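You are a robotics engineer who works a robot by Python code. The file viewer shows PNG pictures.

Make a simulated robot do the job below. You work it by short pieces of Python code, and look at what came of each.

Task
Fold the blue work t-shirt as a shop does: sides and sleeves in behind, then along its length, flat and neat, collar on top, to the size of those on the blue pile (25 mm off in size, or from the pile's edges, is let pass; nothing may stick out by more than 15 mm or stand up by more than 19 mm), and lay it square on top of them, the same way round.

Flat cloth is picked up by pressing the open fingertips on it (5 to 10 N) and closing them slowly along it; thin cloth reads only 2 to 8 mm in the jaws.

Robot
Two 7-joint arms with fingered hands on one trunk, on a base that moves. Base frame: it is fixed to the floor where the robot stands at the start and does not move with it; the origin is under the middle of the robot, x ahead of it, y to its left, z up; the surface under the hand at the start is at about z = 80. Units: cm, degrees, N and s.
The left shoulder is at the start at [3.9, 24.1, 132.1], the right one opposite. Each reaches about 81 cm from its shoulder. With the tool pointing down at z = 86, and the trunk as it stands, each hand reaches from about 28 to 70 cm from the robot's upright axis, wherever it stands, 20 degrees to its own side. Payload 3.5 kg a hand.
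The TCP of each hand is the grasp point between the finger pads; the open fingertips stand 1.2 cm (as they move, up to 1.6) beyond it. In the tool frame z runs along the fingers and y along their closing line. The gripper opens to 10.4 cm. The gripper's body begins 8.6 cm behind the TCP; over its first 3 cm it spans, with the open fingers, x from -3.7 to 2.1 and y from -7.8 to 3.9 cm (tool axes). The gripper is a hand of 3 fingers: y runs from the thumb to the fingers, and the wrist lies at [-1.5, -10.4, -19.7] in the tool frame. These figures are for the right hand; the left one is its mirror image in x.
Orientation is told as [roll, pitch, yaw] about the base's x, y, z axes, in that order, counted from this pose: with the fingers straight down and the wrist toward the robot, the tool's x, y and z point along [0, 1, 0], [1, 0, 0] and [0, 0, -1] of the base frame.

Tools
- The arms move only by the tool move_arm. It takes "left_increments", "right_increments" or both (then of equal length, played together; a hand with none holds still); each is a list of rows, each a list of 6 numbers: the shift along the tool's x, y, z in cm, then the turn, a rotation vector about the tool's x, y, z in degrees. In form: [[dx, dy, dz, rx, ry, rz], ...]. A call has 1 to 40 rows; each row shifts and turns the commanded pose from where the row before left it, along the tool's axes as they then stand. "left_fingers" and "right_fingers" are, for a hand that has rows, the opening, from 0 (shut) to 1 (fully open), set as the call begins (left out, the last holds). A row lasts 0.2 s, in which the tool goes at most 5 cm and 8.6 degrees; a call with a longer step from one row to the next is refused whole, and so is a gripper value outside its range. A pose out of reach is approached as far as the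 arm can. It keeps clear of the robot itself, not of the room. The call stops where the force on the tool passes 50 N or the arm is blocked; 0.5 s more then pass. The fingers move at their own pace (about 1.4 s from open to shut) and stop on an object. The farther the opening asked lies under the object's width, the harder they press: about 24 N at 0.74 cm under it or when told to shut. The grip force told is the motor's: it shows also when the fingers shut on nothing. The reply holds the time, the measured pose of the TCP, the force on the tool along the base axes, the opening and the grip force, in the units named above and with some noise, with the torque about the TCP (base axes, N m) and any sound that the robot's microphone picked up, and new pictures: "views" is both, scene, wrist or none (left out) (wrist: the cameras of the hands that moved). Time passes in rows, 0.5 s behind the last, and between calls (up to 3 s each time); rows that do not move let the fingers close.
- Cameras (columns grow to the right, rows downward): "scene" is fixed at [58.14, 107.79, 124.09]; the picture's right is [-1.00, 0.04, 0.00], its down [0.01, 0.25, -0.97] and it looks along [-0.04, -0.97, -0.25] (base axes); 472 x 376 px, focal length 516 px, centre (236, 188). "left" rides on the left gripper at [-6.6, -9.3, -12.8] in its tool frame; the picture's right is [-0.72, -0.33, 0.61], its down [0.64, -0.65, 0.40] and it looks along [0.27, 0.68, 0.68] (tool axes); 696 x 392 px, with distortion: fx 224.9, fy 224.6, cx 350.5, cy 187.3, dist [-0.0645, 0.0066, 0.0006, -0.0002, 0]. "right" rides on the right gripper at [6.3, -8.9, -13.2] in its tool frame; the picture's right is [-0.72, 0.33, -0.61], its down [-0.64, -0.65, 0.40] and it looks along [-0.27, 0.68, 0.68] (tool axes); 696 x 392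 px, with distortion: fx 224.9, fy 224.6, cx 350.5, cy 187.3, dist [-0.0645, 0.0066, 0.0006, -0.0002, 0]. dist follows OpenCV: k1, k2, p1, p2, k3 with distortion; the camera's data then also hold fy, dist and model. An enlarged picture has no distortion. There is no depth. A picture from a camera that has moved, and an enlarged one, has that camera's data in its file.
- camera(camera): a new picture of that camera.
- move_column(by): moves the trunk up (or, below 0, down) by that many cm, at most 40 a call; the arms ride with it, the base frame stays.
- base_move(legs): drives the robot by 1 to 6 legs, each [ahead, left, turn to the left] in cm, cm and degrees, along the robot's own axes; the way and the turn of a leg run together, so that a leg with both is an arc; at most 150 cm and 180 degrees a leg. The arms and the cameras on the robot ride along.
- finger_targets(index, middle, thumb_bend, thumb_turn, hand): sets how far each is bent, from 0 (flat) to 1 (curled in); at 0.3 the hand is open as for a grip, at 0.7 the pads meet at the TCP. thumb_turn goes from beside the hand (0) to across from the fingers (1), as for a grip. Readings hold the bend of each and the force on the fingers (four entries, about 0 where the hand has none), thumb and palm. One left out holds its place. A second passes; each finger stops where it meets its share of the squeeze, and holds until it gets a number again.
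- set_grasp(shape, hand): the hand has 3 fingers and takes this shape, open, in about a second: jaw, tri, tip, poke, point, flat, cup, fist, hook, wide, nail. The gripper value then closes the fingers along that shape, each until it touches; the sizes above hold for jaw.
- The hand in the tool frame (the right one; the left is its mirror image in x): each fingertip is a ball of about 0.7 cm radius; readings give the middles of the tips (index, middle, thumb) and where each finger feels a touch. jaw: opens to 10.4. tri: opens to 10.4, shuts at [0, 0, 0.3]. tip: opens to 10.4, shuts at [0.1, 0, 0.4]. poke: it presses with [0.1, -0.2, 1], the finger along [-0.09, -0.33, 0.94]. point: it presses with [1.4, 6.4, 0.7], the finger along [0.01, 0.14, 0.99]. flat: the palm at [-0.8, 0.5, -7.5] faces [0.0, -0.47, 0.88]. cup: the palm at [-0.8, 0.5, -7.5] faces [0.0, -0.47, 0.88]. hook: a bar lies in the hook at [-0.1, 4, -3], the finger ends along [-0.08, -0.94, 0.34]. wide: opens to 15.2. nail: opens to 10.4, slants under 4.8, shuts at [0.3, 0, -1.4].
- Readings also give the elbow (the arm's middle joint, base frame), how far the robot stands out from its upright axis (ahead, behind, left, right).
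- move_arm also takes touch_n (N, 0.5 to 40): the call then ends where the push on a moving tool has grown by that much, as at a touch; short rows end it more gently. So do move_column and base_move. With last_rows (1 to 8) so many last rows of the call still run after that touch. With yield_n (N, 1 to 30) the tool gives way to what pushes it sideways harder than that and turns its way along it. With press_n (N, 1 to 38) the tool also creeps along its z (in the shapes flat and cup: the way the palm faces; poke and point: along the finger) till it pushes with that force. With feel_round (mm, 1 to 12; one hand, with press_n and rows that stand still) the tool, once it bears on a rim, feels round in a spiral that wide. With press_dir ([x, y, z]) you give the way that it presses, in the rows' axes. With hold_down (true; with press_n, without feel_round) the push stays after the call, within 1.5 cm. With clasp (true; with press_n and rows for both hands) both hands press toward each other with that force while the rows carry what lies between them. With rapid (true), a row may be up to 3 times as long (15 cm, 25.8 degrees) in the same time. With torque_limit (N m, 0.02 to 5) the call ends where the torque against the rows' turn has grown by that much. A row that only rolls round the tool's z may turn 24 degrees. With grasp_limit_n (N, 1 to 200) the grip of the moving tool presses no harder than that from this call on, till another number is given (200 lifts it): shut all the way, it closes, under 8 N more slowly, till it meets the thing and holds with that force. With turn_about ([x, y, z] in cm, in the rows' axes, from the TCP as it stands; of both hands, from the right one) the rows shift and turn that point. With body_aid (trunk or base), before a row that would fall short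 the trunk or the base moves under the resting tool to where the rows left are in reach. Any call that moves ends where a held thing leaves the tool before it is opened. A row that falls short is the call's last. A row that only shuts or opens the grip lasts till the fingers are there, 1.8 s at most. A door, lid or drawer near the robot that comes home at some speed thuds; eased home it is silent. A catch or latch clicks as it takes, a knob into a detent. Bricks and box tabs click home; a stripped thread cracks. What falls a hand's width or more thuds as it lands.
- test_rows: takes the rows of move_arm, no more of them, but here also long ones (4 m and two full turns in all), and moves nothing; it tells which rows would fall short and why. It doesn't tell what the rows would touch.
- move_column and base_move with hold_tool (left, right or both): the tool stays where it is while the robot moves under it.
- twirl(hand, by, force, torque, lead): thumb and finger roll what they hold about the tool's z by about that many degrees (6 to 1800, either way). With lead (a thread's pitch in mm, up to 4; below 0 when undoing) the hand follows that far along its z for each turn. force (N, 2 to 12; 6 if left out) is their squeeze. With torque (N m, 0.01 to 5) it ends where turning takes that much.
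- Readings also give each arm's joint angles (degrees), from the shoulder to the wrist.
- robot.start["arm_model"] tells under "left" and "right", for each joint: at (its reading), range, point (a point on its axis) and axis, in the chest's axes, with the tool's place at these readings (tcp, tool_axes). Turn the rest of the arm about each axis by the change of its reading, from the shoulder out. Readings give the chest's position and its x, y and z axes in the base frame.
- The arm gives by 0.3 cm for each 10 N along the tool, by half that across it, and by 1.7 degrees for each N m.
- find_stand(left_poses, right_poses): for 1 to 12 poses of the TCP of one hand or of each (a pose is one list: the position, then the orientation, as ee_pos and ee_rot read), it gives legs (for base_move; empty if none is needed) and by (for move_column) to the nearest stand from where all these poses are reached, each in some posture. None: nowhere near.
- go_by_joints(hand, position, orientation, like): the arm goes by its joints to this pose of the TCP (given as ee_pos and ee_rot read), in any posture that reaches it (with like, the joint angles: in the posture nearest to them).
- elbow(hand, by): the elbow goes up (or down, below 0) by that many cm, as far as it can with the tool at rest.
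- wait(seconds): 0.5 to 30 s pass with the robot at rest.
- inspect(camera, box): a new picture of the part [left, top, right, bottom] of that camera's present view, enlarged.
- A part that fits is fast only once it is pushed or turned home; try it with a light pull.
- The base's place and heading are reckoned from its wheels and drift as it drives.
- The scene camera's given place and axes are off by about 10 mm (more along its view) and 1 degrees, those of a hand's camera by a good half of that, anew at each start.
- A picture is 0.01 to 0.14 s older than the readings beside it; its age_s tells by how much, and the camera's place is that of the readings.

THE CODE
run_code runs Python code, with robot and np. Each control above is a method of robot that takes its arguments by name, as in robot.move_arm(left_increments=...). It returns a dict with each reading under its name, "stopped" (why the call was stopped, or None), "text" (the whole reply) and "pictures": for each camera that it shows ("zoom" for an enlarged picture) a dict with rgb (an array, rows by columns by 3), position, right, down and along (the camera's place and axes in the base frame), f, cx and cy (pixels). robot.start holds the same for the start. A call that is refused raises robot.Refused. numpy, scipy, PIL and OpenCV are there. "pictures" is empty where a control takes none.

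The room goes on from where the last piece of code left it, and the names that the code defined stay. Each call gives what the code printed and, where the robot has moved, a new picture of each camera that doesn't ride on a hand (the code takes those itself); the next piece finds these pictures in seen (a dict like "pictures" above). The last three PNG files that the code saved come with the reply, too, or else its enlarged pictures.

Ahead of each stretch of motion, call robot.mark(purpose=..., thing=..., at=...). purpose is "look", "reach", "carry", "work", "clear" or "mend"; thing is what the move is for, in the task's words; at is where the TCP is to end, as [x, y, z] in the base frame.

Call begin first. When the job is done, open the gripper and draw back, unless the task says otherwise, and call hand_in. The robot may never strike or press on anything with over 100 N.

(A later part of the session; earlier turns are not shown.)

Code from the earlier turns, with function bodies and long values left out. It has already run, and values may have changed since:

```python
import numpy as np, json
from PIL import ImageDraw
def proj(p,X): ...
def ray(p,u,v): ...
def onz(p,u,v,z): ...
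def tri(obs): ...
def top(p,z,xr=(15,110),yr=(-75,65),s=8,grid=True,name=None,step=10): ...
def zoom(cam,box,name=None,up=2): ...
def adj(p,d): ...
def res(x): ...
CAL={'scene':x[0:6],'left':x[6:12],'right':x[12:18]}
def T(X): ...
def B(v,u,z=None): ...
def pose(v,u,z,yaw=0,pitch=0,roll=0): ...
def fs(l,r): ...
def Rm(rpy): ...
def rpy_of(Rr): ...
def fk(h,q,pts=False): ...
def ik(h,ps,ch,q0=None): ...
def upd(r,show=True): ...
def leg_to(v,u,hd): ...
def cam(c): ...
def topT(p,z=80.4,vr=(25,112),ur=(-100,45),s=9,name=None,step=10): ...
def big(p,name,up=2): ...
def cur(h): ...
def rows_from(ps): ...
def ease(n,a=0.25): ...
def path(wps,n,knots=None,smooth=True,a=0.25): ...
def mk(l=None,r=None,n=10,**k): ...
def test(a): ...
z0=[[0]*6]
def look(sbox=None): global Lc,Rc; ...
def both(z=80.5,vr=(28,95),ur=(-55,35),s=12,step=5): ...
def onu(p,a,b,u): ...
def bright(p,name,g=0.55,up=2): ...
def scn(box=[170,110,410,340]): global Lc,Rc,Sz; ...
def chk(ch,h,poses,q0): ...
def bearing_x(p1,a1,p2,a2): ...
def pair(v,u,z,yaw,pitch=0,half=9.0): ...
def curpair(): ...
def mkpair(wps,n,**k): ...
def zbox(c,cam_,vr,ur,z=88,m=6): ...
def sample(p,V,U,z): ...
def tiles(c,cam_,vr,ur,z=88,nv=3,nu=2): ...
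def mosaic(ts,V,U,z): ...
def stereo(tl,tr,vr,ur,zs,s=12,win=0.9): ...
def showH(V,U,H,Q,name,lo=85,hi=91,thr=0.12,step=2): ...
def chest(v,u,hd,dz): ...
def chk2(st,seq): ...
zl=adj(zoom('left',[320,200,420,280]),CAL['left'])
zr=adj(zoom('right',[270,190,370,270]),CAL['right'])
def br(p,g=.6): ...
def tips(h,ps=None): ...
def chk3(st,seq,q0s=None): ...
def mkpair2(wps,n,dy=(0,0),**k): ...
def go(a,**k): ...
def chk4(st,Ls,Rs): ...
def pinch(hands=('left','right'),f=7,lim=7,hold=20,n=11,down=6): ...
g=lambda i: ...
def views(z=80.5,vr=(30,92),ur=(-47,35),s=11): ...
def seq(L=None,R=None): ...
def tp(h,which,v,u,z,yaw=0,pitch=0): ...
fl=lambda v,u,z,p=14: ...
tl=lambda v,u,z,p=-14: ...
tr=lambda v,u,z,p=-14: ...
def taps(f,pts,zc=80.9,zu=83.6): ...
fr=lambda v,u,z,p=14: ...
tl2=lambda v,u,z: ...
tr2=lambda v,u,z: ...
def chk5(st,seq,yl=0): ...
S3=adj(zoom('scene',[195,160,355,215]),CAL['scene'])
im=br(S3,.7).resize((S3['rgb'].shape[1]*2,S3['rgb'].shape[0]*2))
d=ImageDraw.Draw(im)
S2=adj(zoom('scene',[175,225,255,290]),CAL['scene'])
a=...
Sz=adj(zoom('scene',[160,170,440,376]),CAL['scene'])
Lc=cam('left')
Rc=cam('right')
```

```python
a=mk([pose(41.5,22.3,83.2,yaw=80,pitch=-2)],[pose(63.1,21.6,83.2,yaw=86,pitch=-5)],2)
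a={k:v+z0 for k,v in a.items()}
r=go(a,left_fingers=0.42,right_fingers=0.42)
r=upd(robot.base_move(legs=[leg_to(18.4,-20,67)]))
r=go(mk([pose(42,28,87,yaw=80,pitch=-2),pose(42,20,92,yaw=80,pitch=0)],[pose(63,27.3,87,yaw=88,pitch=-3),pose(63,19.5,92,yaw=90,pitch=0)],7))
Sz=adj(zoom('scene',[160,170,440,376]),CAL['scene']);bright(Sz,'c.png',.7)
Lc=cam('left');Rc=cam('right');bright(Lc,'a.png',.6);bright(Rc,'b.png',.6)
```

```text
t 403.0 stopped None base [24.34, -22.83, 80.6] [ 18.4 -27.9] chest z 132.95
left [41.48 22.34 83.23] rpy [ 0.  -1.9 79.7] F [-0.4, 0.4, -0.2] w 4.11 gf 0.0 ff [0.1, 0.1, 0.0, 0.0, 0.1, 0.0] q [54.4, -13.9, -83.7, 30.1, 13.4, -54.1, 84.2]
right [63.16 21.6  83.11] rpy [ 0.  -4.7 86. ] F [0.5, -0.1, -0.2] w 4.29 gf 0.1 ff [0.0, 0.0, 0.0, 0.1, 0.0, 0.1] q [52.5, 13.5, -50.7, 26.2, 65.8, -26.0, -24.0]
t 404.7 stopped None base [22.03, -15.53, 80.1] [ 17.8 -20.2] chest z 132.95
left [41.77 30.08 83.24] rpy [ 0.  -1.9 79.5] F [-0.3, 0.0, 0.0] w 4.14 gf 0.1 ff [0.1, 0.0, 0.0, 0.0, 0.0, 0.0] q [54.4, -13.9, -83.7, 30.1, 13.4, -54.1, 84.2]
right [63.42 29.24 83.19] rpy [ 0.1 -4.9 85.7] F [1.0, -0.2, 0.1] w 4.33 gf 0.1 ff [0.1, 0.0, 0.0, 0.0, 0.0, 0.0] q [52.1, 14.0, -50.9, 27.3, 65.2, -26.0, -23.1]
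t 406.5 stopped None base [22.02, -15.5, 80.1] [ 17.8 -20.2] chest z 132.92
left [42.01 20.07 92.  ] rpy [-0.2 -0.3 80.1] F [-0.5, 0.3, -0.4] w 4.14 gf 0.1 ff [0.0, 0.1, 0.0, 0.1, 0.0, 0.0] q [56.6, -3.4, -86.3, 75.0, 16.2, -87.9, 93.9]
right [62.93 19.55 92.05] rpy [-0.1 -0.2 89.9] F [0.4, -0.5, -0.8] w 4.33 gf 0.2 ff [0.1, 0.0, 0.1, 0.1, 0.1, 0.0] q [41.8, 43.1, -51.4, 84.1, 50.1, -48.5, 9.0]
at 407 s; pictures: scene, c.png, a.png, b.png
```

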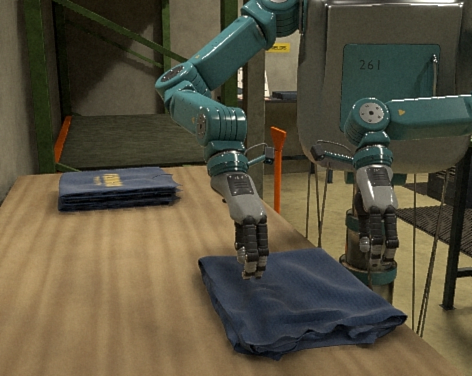

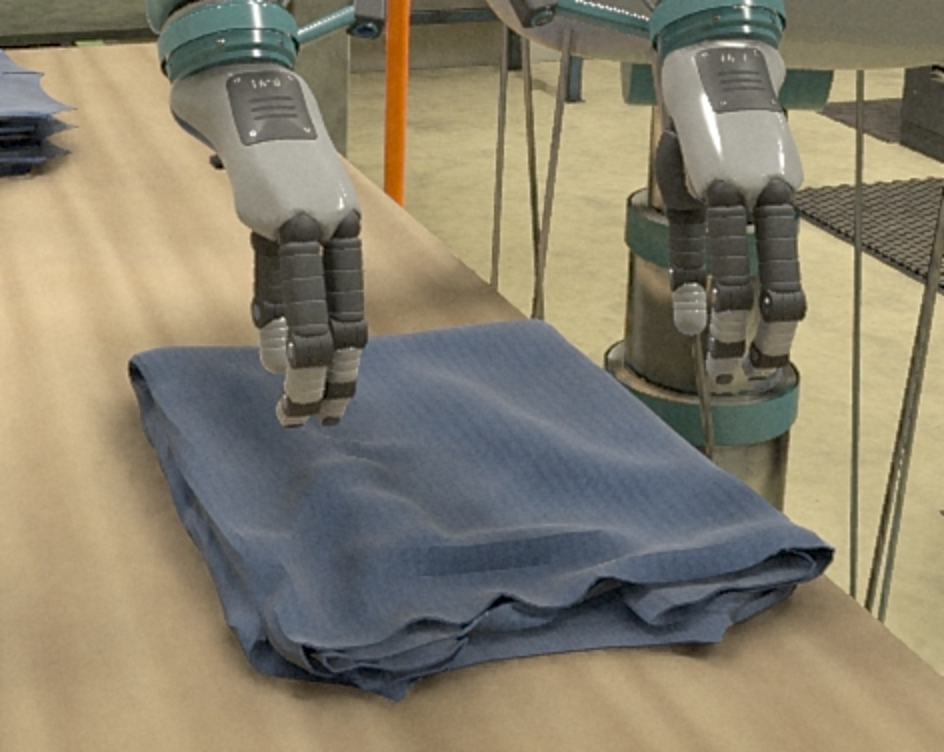

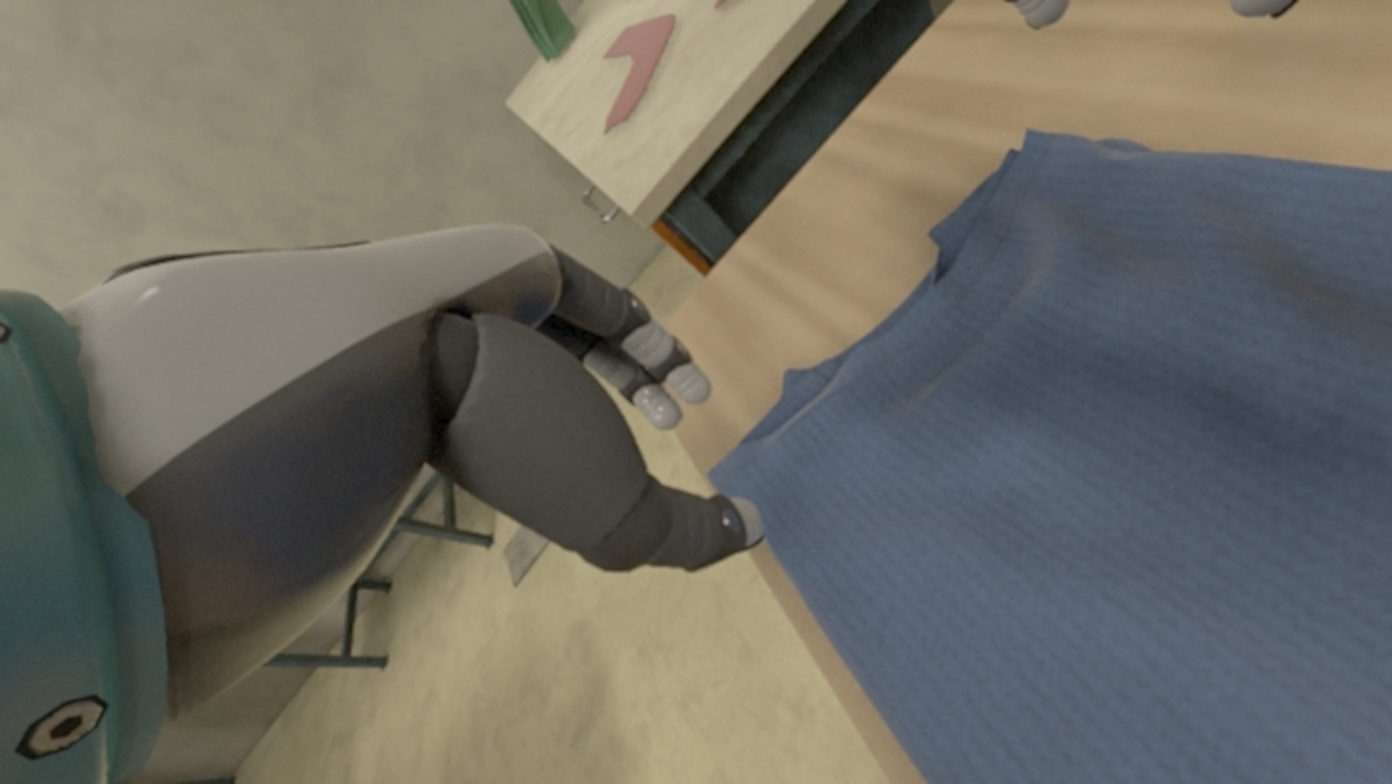

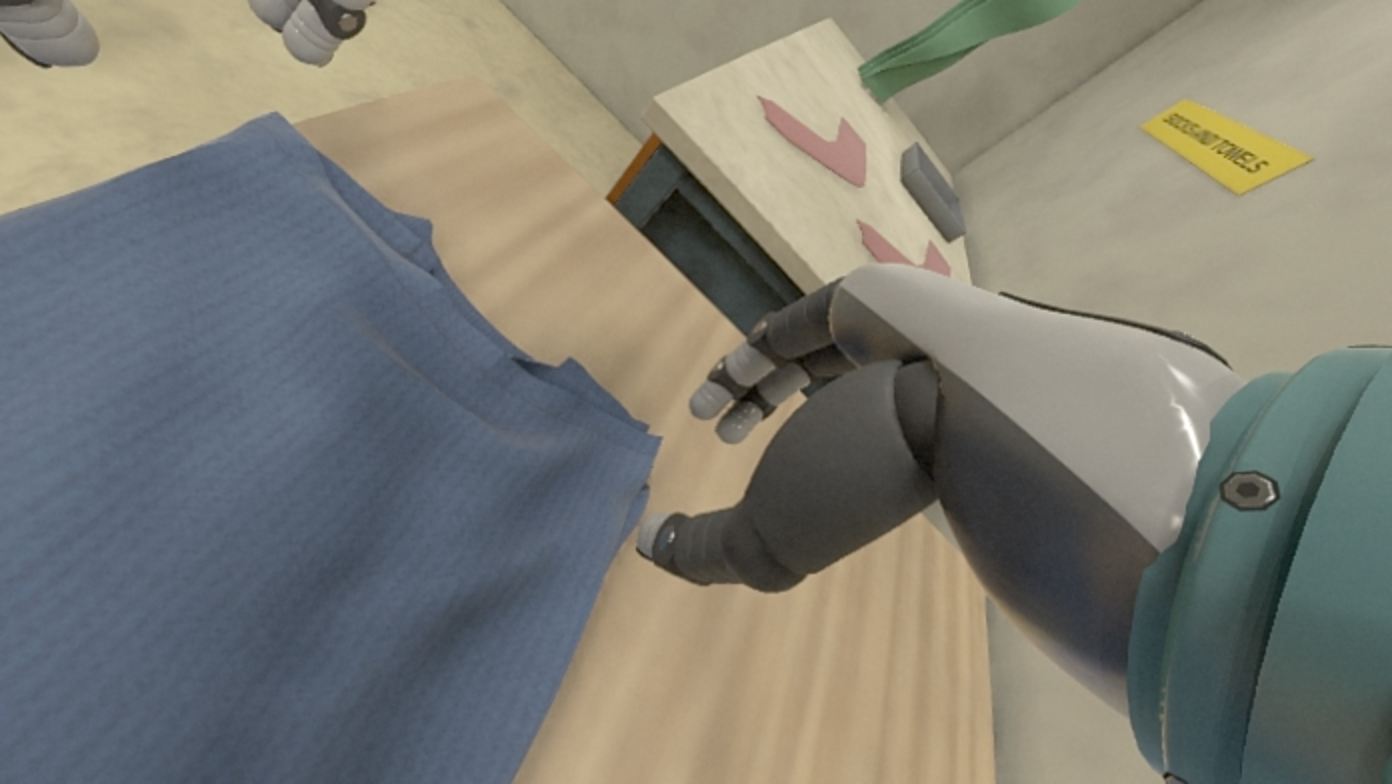

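```python
import inspect as _ins
Lc=cam('left'); Rc=cam('right')
Sc=cam('scene')
bright(Lc,'l.png',0.6); bright(Rc,'r.png',0.6); bright(Sc,'s.png',0.7)
```

```text
at 407 s; pictures: l.png, r.png, s.png
```

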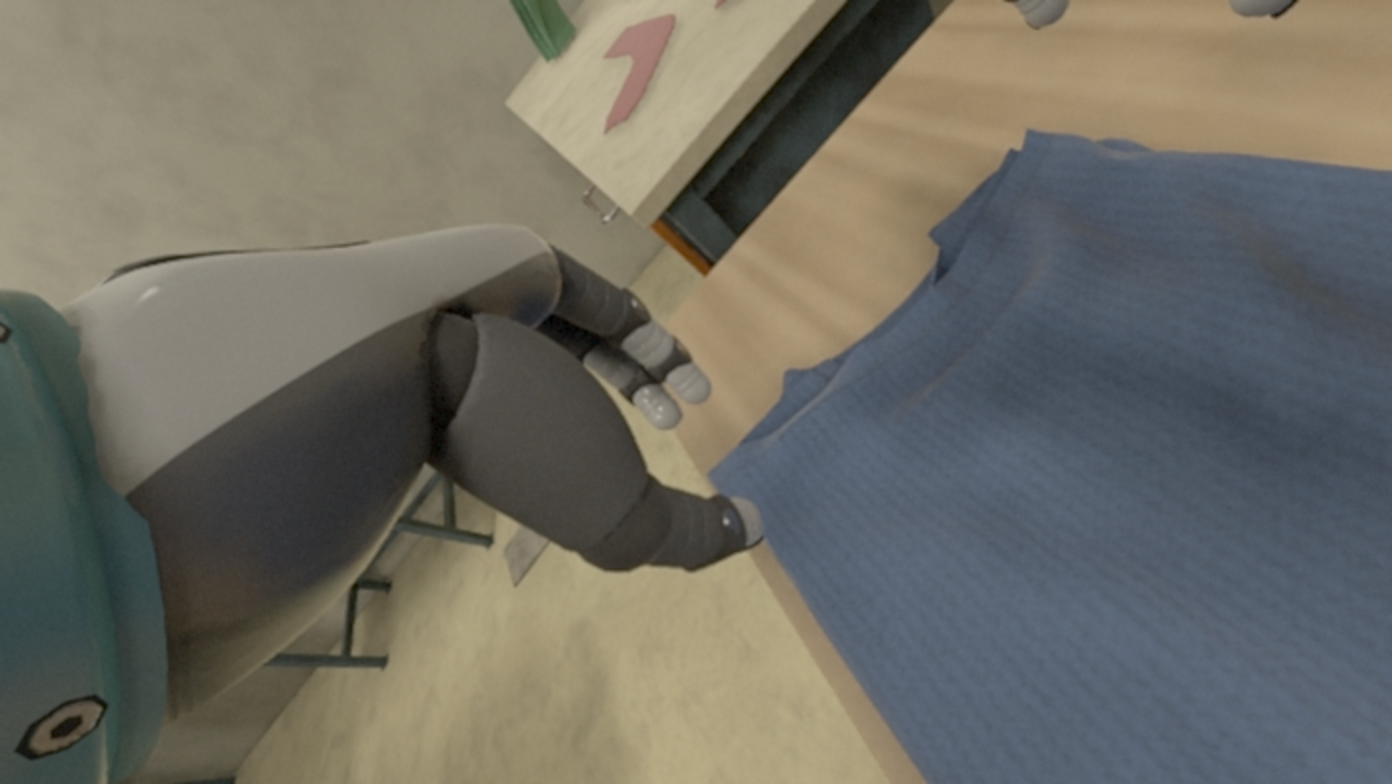

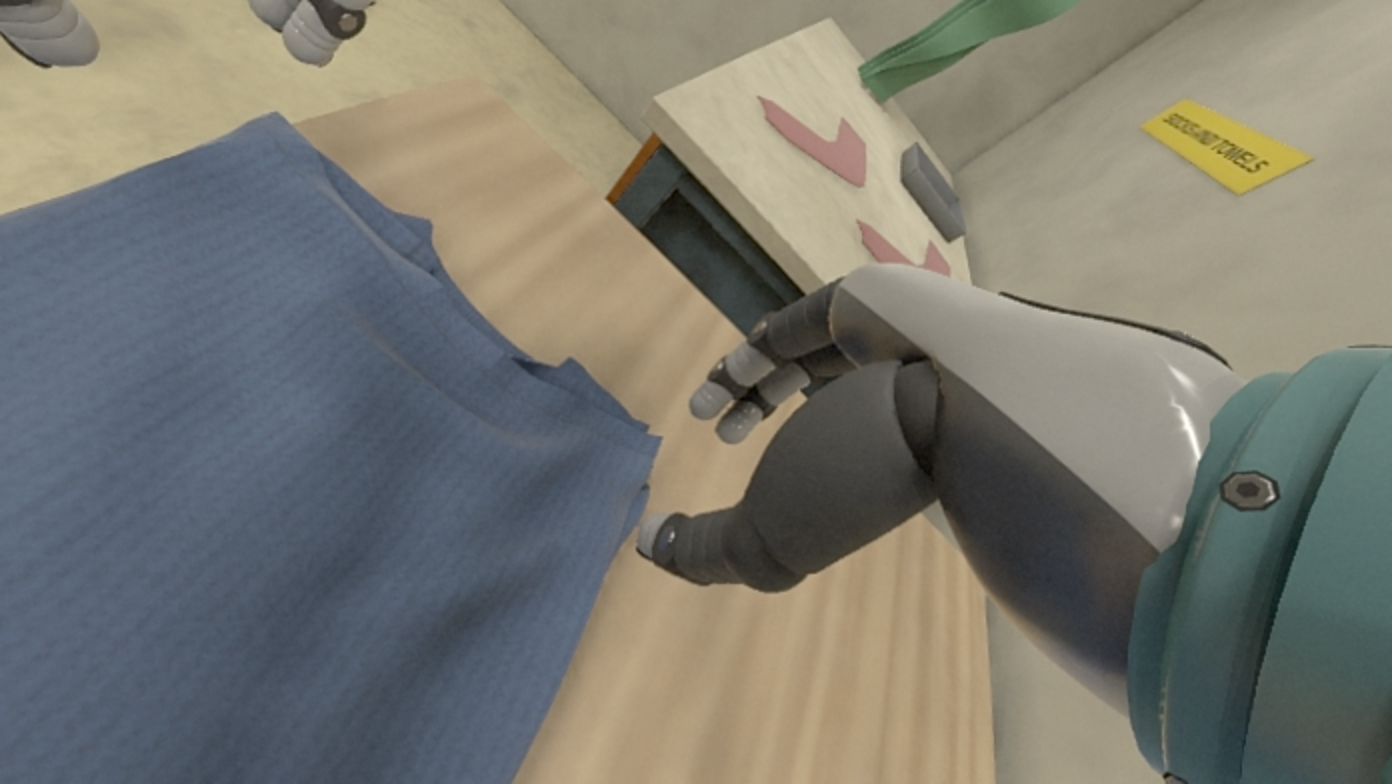

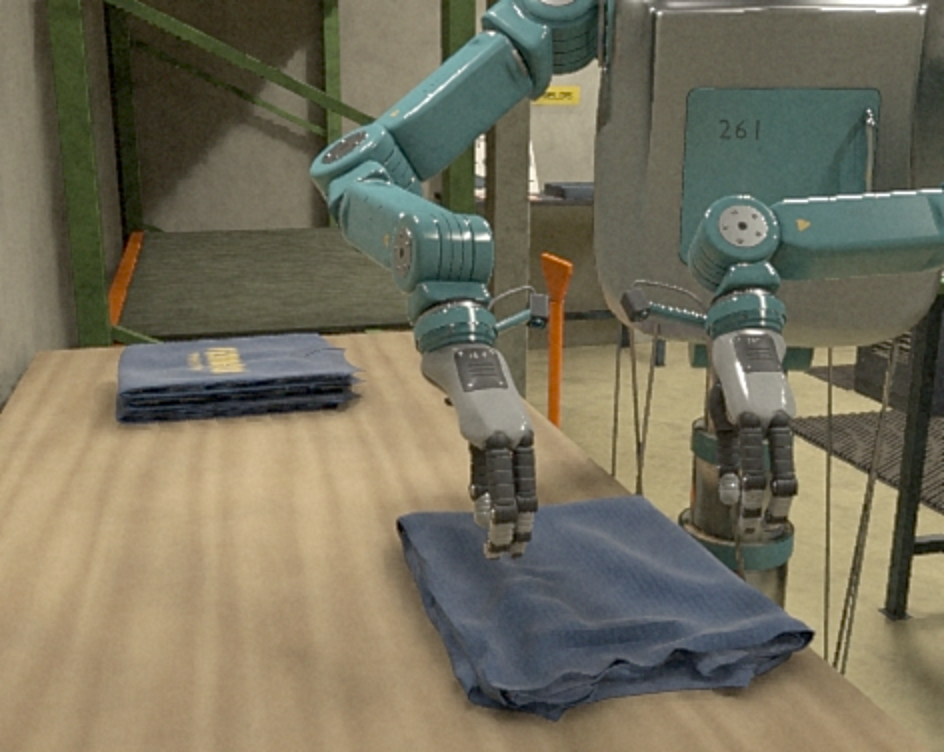

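```python
Sz=adj(zoom('scene',[190,230,420,370]),CAL['scene'])
bright(Sz,'s.png',0.6,2); print(Sz['rgb'].shape)
views(81.5,(30,75),(-14,36),14)
```

```text
(376, 472, 3)
at 407 s; pictures: s.png, a.png, b.png
```

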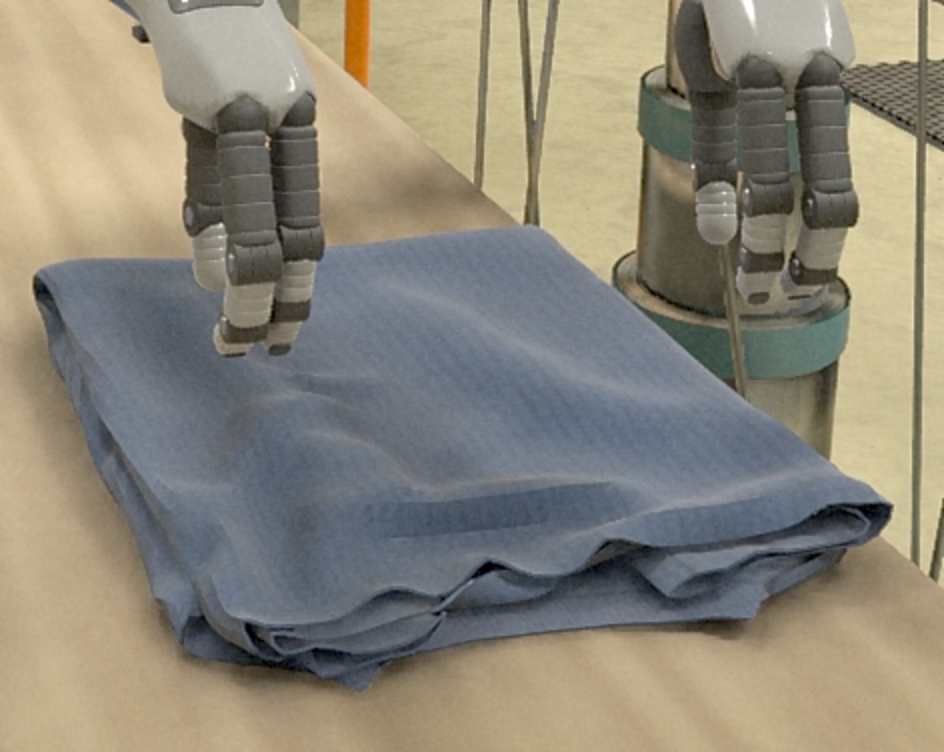

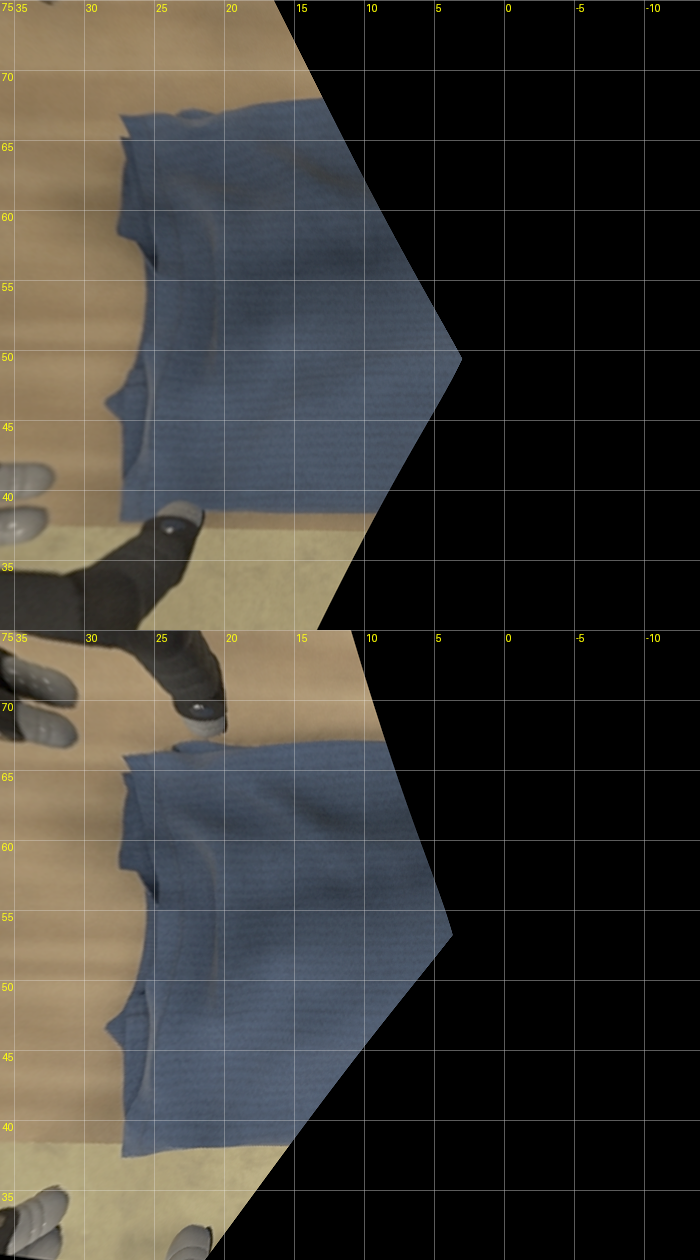

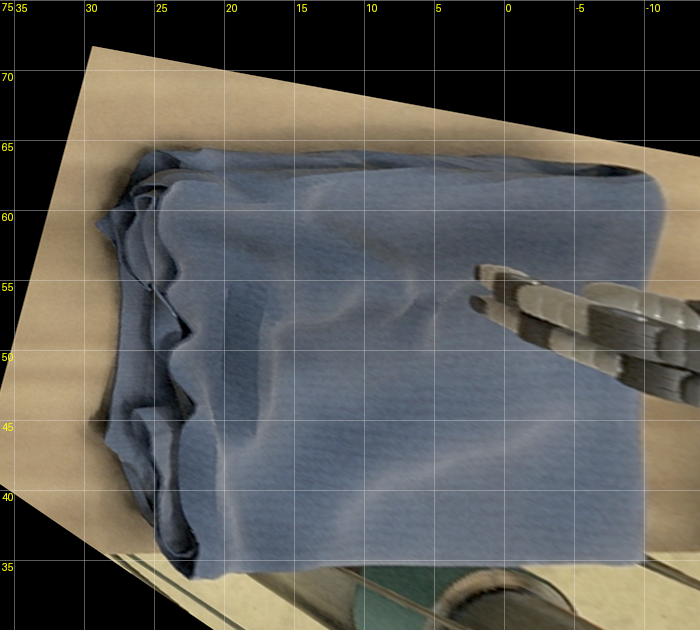

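```python
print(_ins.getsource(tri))
pts={'near hem':((710,475),(277,112)),'far hem':((1028,130),(662,437)),'far2':((1011,149),(648,424)),'collar far':((930,233),(571,358)),'collar near':((786,370),(432,220))}
for k,(a,b) in pts.items():
    o=tri(Lc,np.array(a)/2,Rc,np.array(b)/2)
    print(k,o if not isinstance(o,tuple) else (T(o[0]).round(1),o[1:]))
zl=adj(zoom('left',[420,40,620,160]),CAL['left']); bright(zl,'l.png',0.55,2)
zr=adj(zoom('right',[250,160,380,320]),CAL['right']); bright(zr,'r.png',0.55,2)
```

```text
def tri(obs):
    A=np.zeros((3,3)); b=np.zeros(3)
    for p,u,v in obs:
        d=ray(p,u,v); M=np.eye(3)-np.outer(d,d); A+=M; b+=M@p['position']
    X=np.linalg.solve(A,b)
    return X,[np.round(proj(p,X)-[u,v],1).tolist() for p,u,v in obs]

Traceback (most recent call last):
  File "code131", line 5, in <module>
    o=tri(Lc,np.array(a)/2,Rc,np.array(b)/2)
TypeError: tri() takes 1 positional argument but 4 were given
at 407 s; pictures: none, as the robot has not moved
```

```python
pts={'near hem':((710,475),(277,112)),'far hem':((1028,130),(662,437)),'far2':((1011,149),(648,424)),'collar far':((930,233),(571,358)),'collar near':((786,370),(432,220))}
for k,(a,b) in pts.items():
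    X,e=tri([(Lc,a[0]/2,a[1]/2),(Rc,b[0]/2,b[1]/2)])
    print(k,T(X).round(1),e)
zl=adj(zoom('left',[420,40,620,160]),CAL['left']); bright(zl,'l.png',0.55,2)
zr=adj(zoom('right',[250,160,380,320]),CAL['right']); bright(zr,'r.png',0.55,2)
```

```text
near hem [38.3 26.5 82.6] [[-0.3, -0.2], [-0.3, 0.3]]
far hem [65.4 26.2 83.1] [[0.3, 0.1], [0.2, -0.3]]
far2 [64.3 26.5 82.7] [[0.0, -0.0], [0.0, -0.0]]
collar far [58.  27.  82.2] [[0.3, 0.2], [0.2, -0.3]]
collar near [46.3 29.2 80.8] [[-0.1, -0.1], [-0.1, 0.1]]
at 407 s; pictures: l.png, r.png
```

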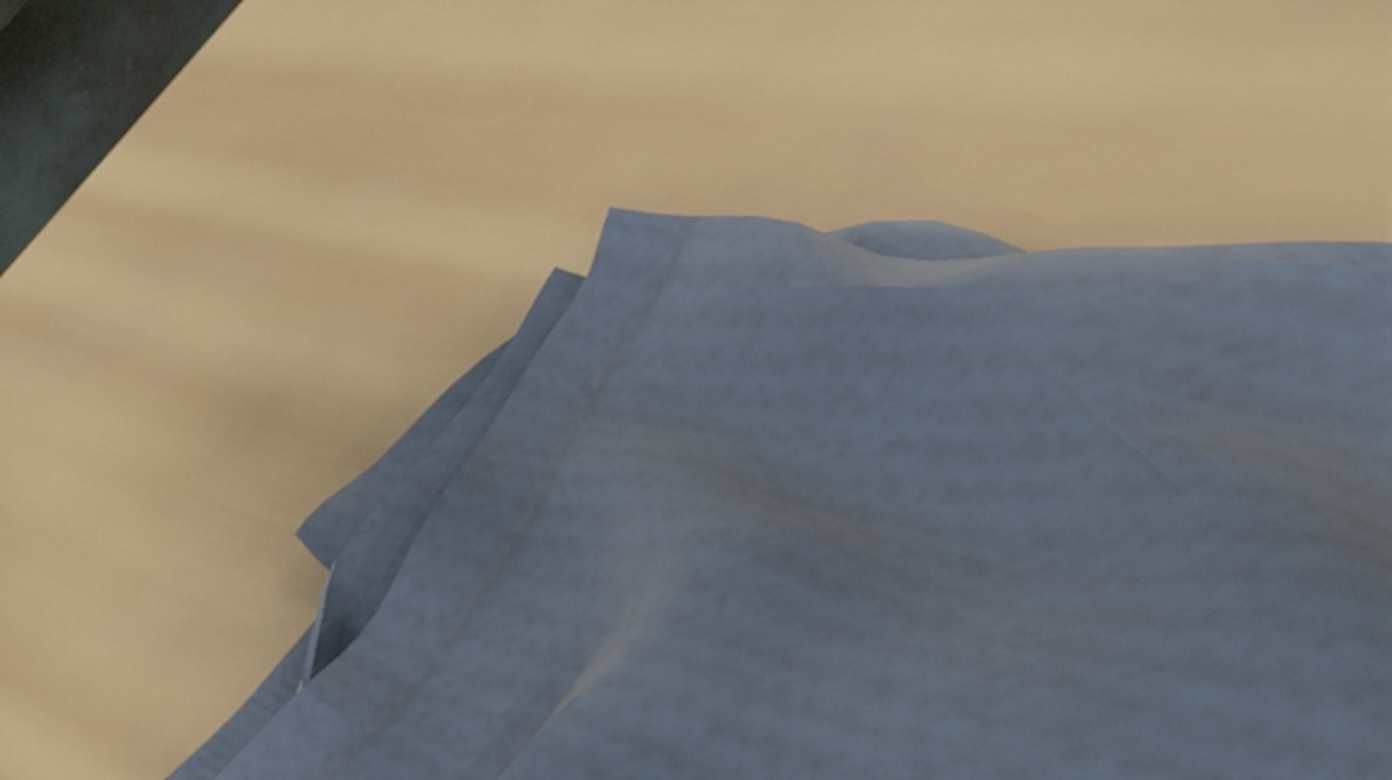

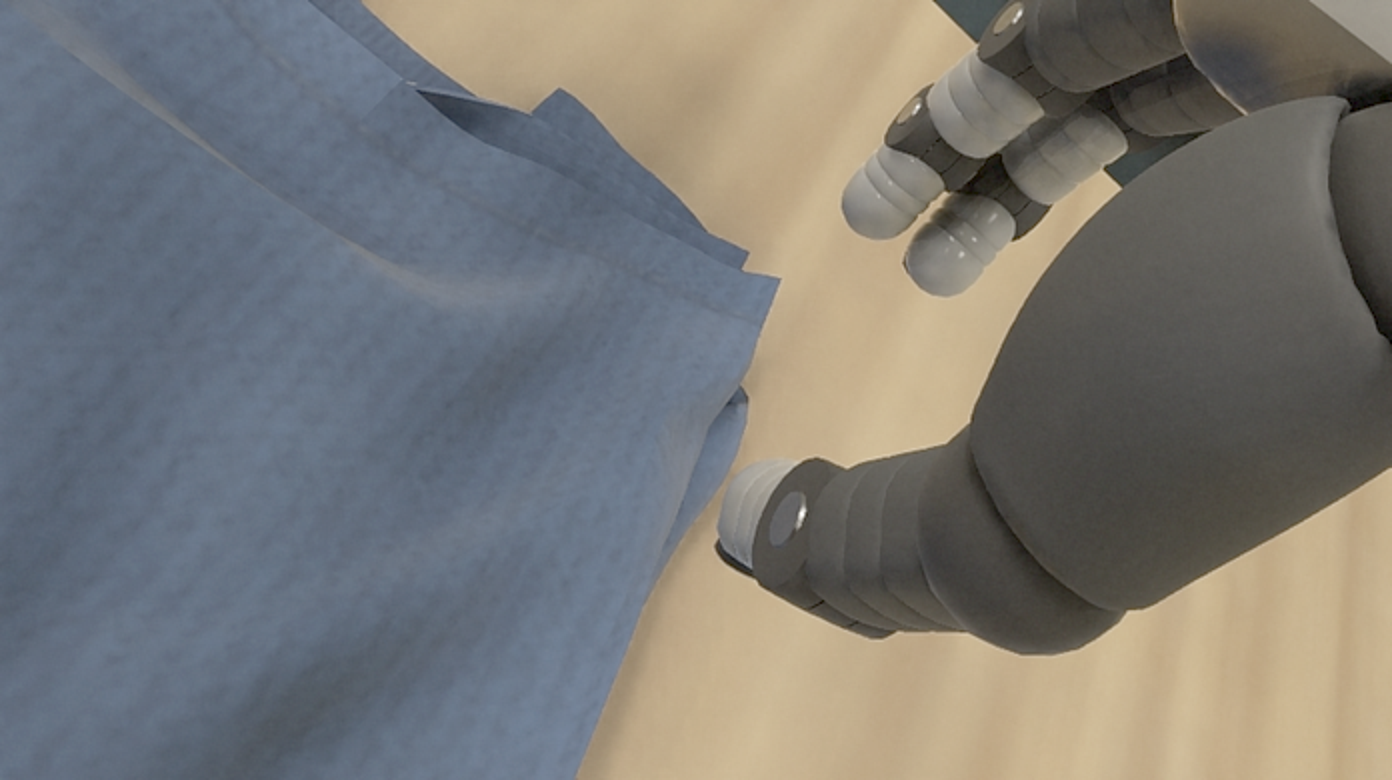

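```python
for yaw in [90,60,30,0]:
    for v in [42,52,62]:
        a=mk(r=[pose(v,-6,86,yaw),pose(v,-6,81.5,yaw)],n=24)
        print('R',yaw,v,robot.test_rows(**a)['text'][:110])
for yaw in [60,30,0]:
    for v in [42,48]:
        a=mk(l=[pose(v,-6,86,yaw),pose(v,-6,81.5,yaw)],n=24)
        print('L',yaw,v,robot.test_rows(**a)['text'][:110])
# fold apex from the scene
for k,(a,b,z) in {'far apex':(34,280,81.6),'near top':(535,226,82.6)}.items():
    print(k,onu(Sz,a/2,b/2,-7.2-1.3) if False else T(onz(Sz,a/2,b/2,z)).round(1))
```

```text
R 90 42 every row is in reach
right fingertips at the last pose, as now bent (base frame): [[41.1, 6.6, 81.1], [42.7, 
R 90 52 every row is in reach
right fingertips at the last pose, as now bent (base frame): [[50.8, 8.9, 81.1], [52.5, 
R 90 62 every row is in reach
right fingertips at the last pose, as now bent (base frame): [[60.5, 11.2, 81.1], [62.2,
R 60 42 every row is in reach
right fingertips at the last pose, as now bent (base frame): [[42.6, 6.8, 81.1], [44.3, 
R 60 52 every row is in reach
right fingertips at the last pose, as now bent (base frame): [[52.3, 9.2, 81.1], [53.9, 
R 60 62 every row is in reach
right fingertips at the last pose, as now bent (base frame): [[62.1, 11.5, 81.1], [63.7,
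R 30 42 right hand would fall short: row 17, 18 (row 17: the arm would meet the robot's body; short by 0.5 cm and 1.0 
R 30 52 every row is in reach
right fingertips at the last pose, as now bent (base frame): [[53.8, 8.6, 81.1], [54.9, 
R 30 62 every row is in reach
right fingertips at the last pose, as now bent (base frame): [[63.5, 11.0, 81.1], [64.7,
R 0 42 every row is in reach
right fingertips at the last pose, as now bent (base frame): [[45.0, 5.1, 81.1], [45.4, 
R 0 52 every row is in reach
right fingertips at the last pose, as now bent (base frame): [[54.8, 7.5, 81.1], [55.2, 
R 0 62 every row is in reach
right fingertips at the last pose, as now bent (base frame): [[64.5, 9.8, 81.1], [64.9, 
L 60 42 left hand would fall short: row 13, 14, 15, 16, 17 (row 13: the arm would meet the robot's body; short by 0.6 
L 60 48 left hand would fall short: row 12, 13, 14, 15, 16, 17, 18, 19, 20, 21, 22, 23, 24 (row 12: the arm would meet
L 30 42 left hand would fall short: row 14, 15, 16, 17 (row 14: the arm would meet the robot's body; short by 1.2 cm a
L 30 48 left hand would fall short: row 21, 22, 23, 24 (row 21: the arm would meet the robot's body; short by 1.3 cm a
L 0 42 every row is in reach
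left fingertips at the last pose, as now bent (base frame): [[45.1, 3.9, 81.2], [44.7, 5
L 0 48 every row is in reach
left fingertips at the last pose, as now bent (base frame): [[51.0, 5.3, 81.2], [50.6, 6
far apex [62.9 -9.1 81.6]
near top [36.1 -7.2 82.6]
at 407 s; pictures: scene
```

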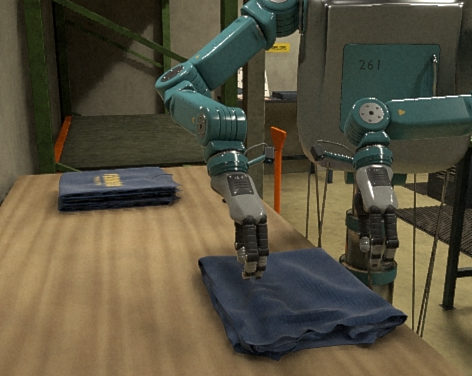

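```python
p=tp('right','f',63.3,-6.2,86.5,90,8)
robot.mark(purpose='work',thing='press the length fold of the blue t-shirt flat',at=p[:3])
a=mk(r=[pose(63,6,91,90,4),p],n=10)
go(a)
Rc=cam('right'); bright(Rc,'r.png',0.6)
g(topT(Rc,81.4,(32,72),(-16,14),18,None,5)).save('a.png')
```

```text
t 409.0 stopped None base [22.03, -15.5, 80.1] [ 17.8 -20.2] chest z 132.88
left [42.   20.1  91.97] rpy [-0.1 -0.2 80.1] F [-0.2, -0.1, -0.3] w 4.14 gf 0.0 ff [0.0, 0.0, 0.1, 0.1, 0.1, 0.0] q [56.6, -3.4, -86.2, 75.0, 16.3, -87.9, 93.8]
right [63.15 -9.04 87.36] rpy [ 0.2  8.  89.9] F [0.2, -0.2, -0.3] w 4.33 gf 0.2 ff [0.0, 0.0, 0.0, 0.0, 0.0, 0.1] q [2.3, 84.7, -51.3, 117.6, 29.5, -23.9, 41.1]
at 409 s; pictures: scene, r.png, a.png
```

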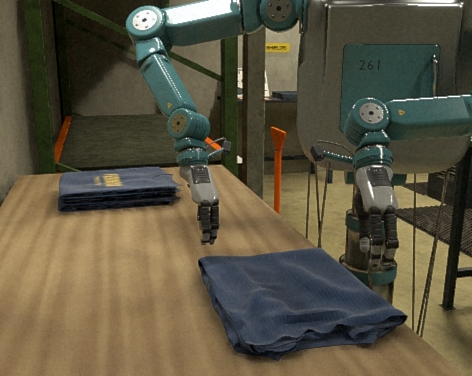

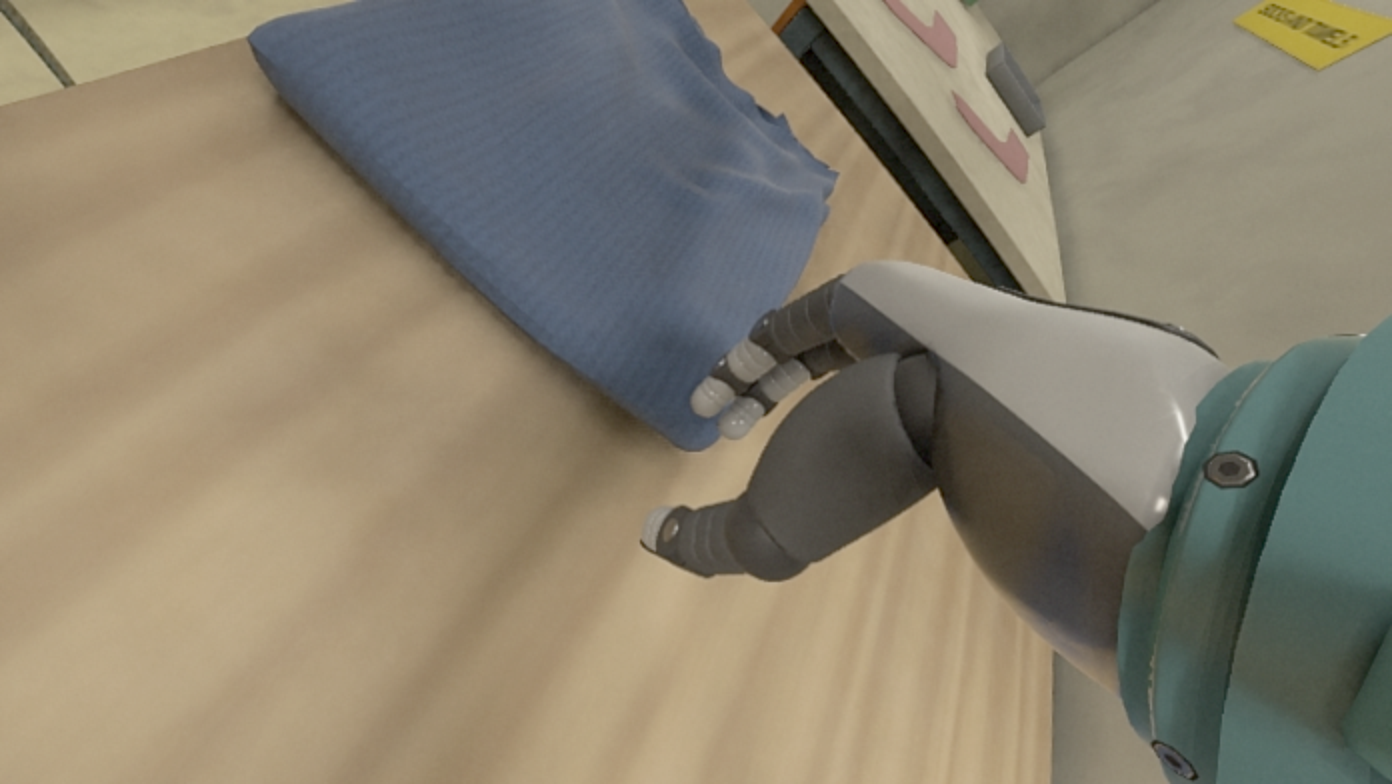

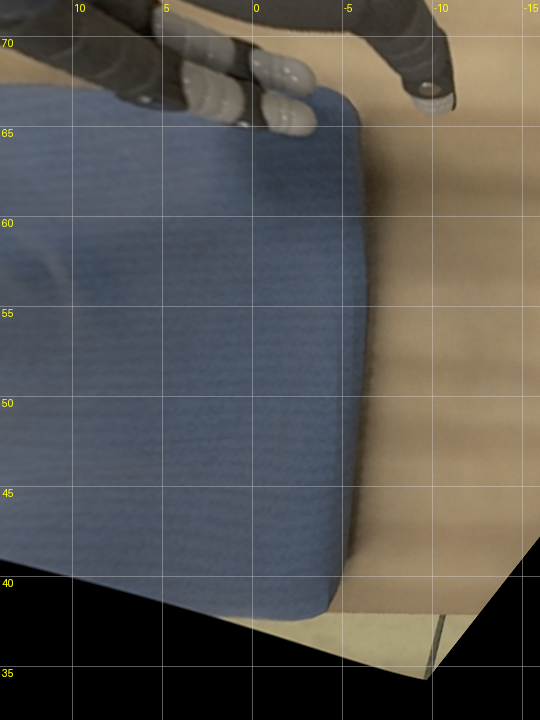

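```python
f=lambda v,u,z: tp('right','f',v,u,z,90,8)
pts=[(63.6,-5.0),(59.7,-5.2),(55.8,-5.3),(51.9,-5.1)]
P=[f(63.5,-5.4,85.0),f(63.6,-5.0,83.6)]+taps(f,pts,81.1,84.2)
a=seq(R=P); print(len(P))
r=go(a)
Rc=cam('right'); bright(Rc,'r.png',0.6)
Sz=adj(zoom('scene',[190,230,420,370]),CAL['scene']); bright(Sz,'s.png',0.6,2)
```

```text
24
t 414.2 stopped None base [22.03, -15.5, 80.1] [ 17.8 -20.2] chest z 132.88
left [42.   20.09 91.99] rpy [-0.2 -0.2 80.1] F [-0.2, -0.2, -0.4] w 4.14 gf 0.0 ff [0.0, 0.0, 0.1, 0.0, 0.0, 0.1] q [56.6, -3.4, -86.2, 75.0, 16.3, -87.9, 93.8]
right [51.7  -7.94 83.22] rpy [ 0.   8.2 90.1] F [-0.1, -0.1, -0.7] w 4.44 gf 0.1 ff [0.0, 0.1, 0.0, 0.1, 0.0, 0.0] q [-3.4, 65.3, -51.2, 123.4, 8.4, -43.6, 48.8]
at 414 s; pictures: scene, r.png, s.png
```

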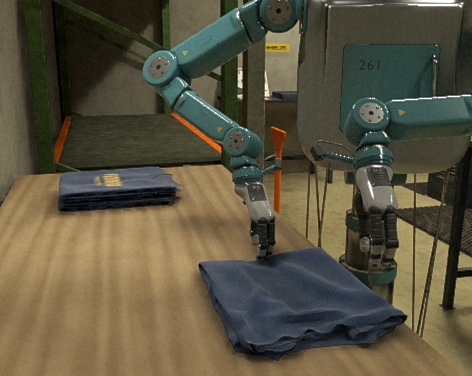

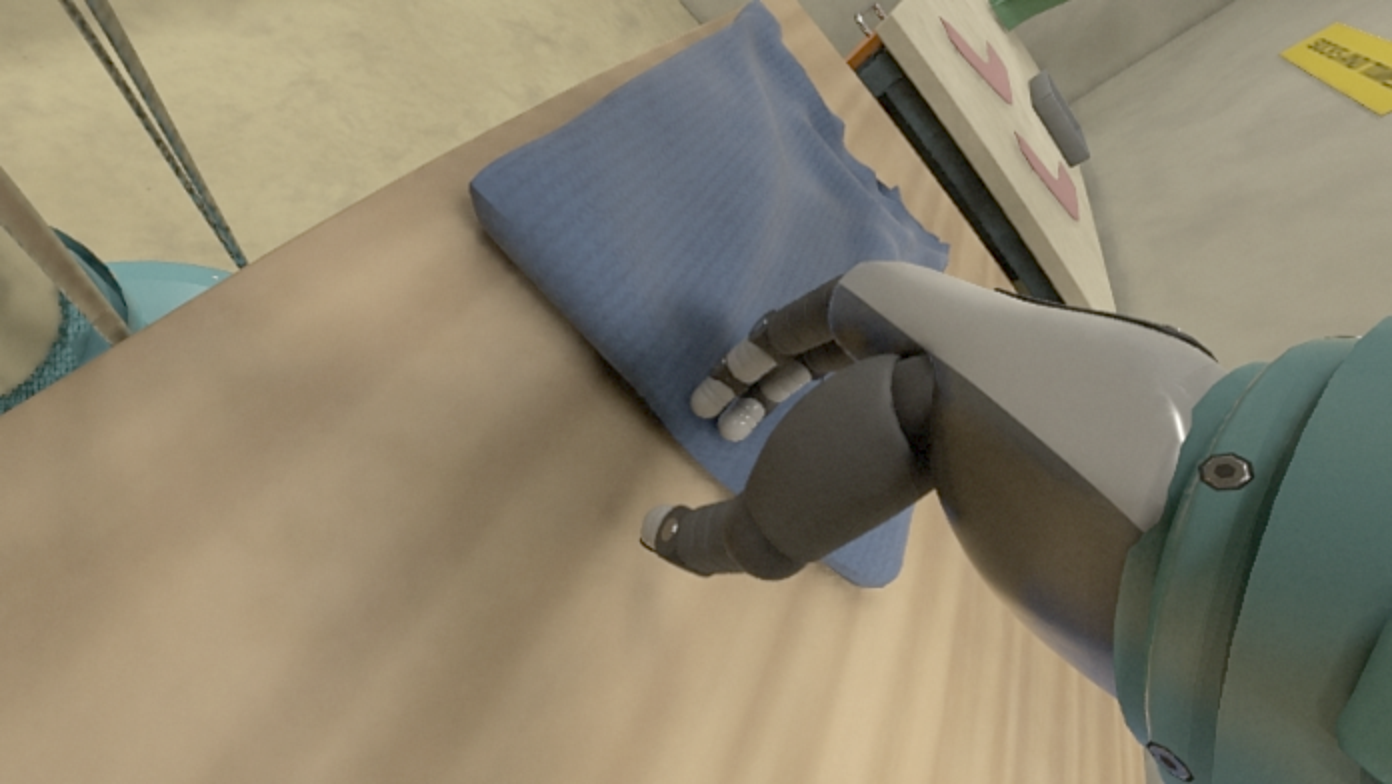

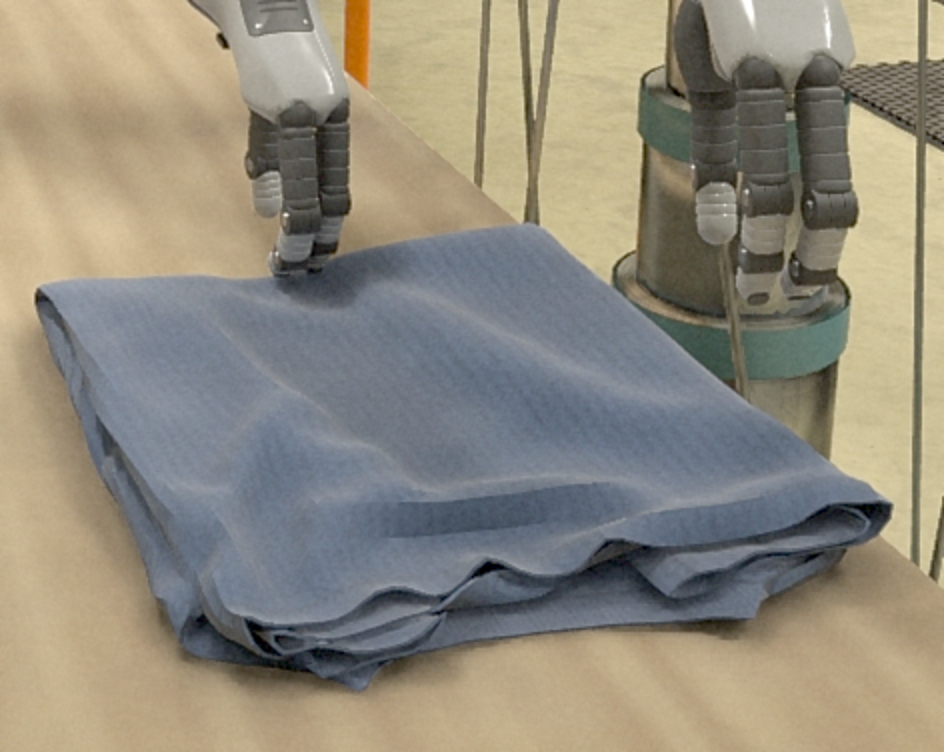

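```python
for px in [(472,190),(480,218),(560,315),(650,405)]:
    print(T(onz(Rc,px[0]/2,px[1]/2,81.3)).round(1))
pts=[(51.9,-5.1),(48.1,-5.0),(44.3,-4.8),(40.7,-4.5)]
P=taps(f,pts,81.05,84.2)[4:]+[f(40.7,-4.3,84.2)]
a=seq(R=P); print(len(P))
r=go(a)
Rc=cam('right'); bright(Rc,'r.png',0.6)
Sz=adj(zoom('scene',[190,230,420,370]),CAL['scene']); bright(Sz,'s.png',0.6,2)
```

```text
[39.1 -4.1 81.3]
[40.2 -4.8 81.3]
[45.  -5.8 81.3]
[50.2 -6.3 81.3]
19
t 418.4 stopped None base [22.02, -15.5, 80.1] [ 17.8 -20.2] chest z 132.99
left [42.   20.09 91.99] rpy [-0.2 -0.2 80.1] F [-0.3, -0.2, -0.2] w 4.14 gf 0.0 ff [0.0, 0.0, 0.0, 0.0, 0.1, 0.0] q [56.5, -3.5, -86.3, 74.8, 16.3, -87.7, 93.8]
right [40.45 -7.13 84.89] rpy [-0.1  8.2 90.1] F [0.1, -0.8, -0.6] w 4.4 gf 0.0 ff [0.1, 0.0, 0.1, 0.0, 0.1, 0.1] q [-5.2, 47.6, -56.1, 131.1, -4.0, -65.0, 47.7]
at 418 s; pictures: scene, r.png, s.png
```

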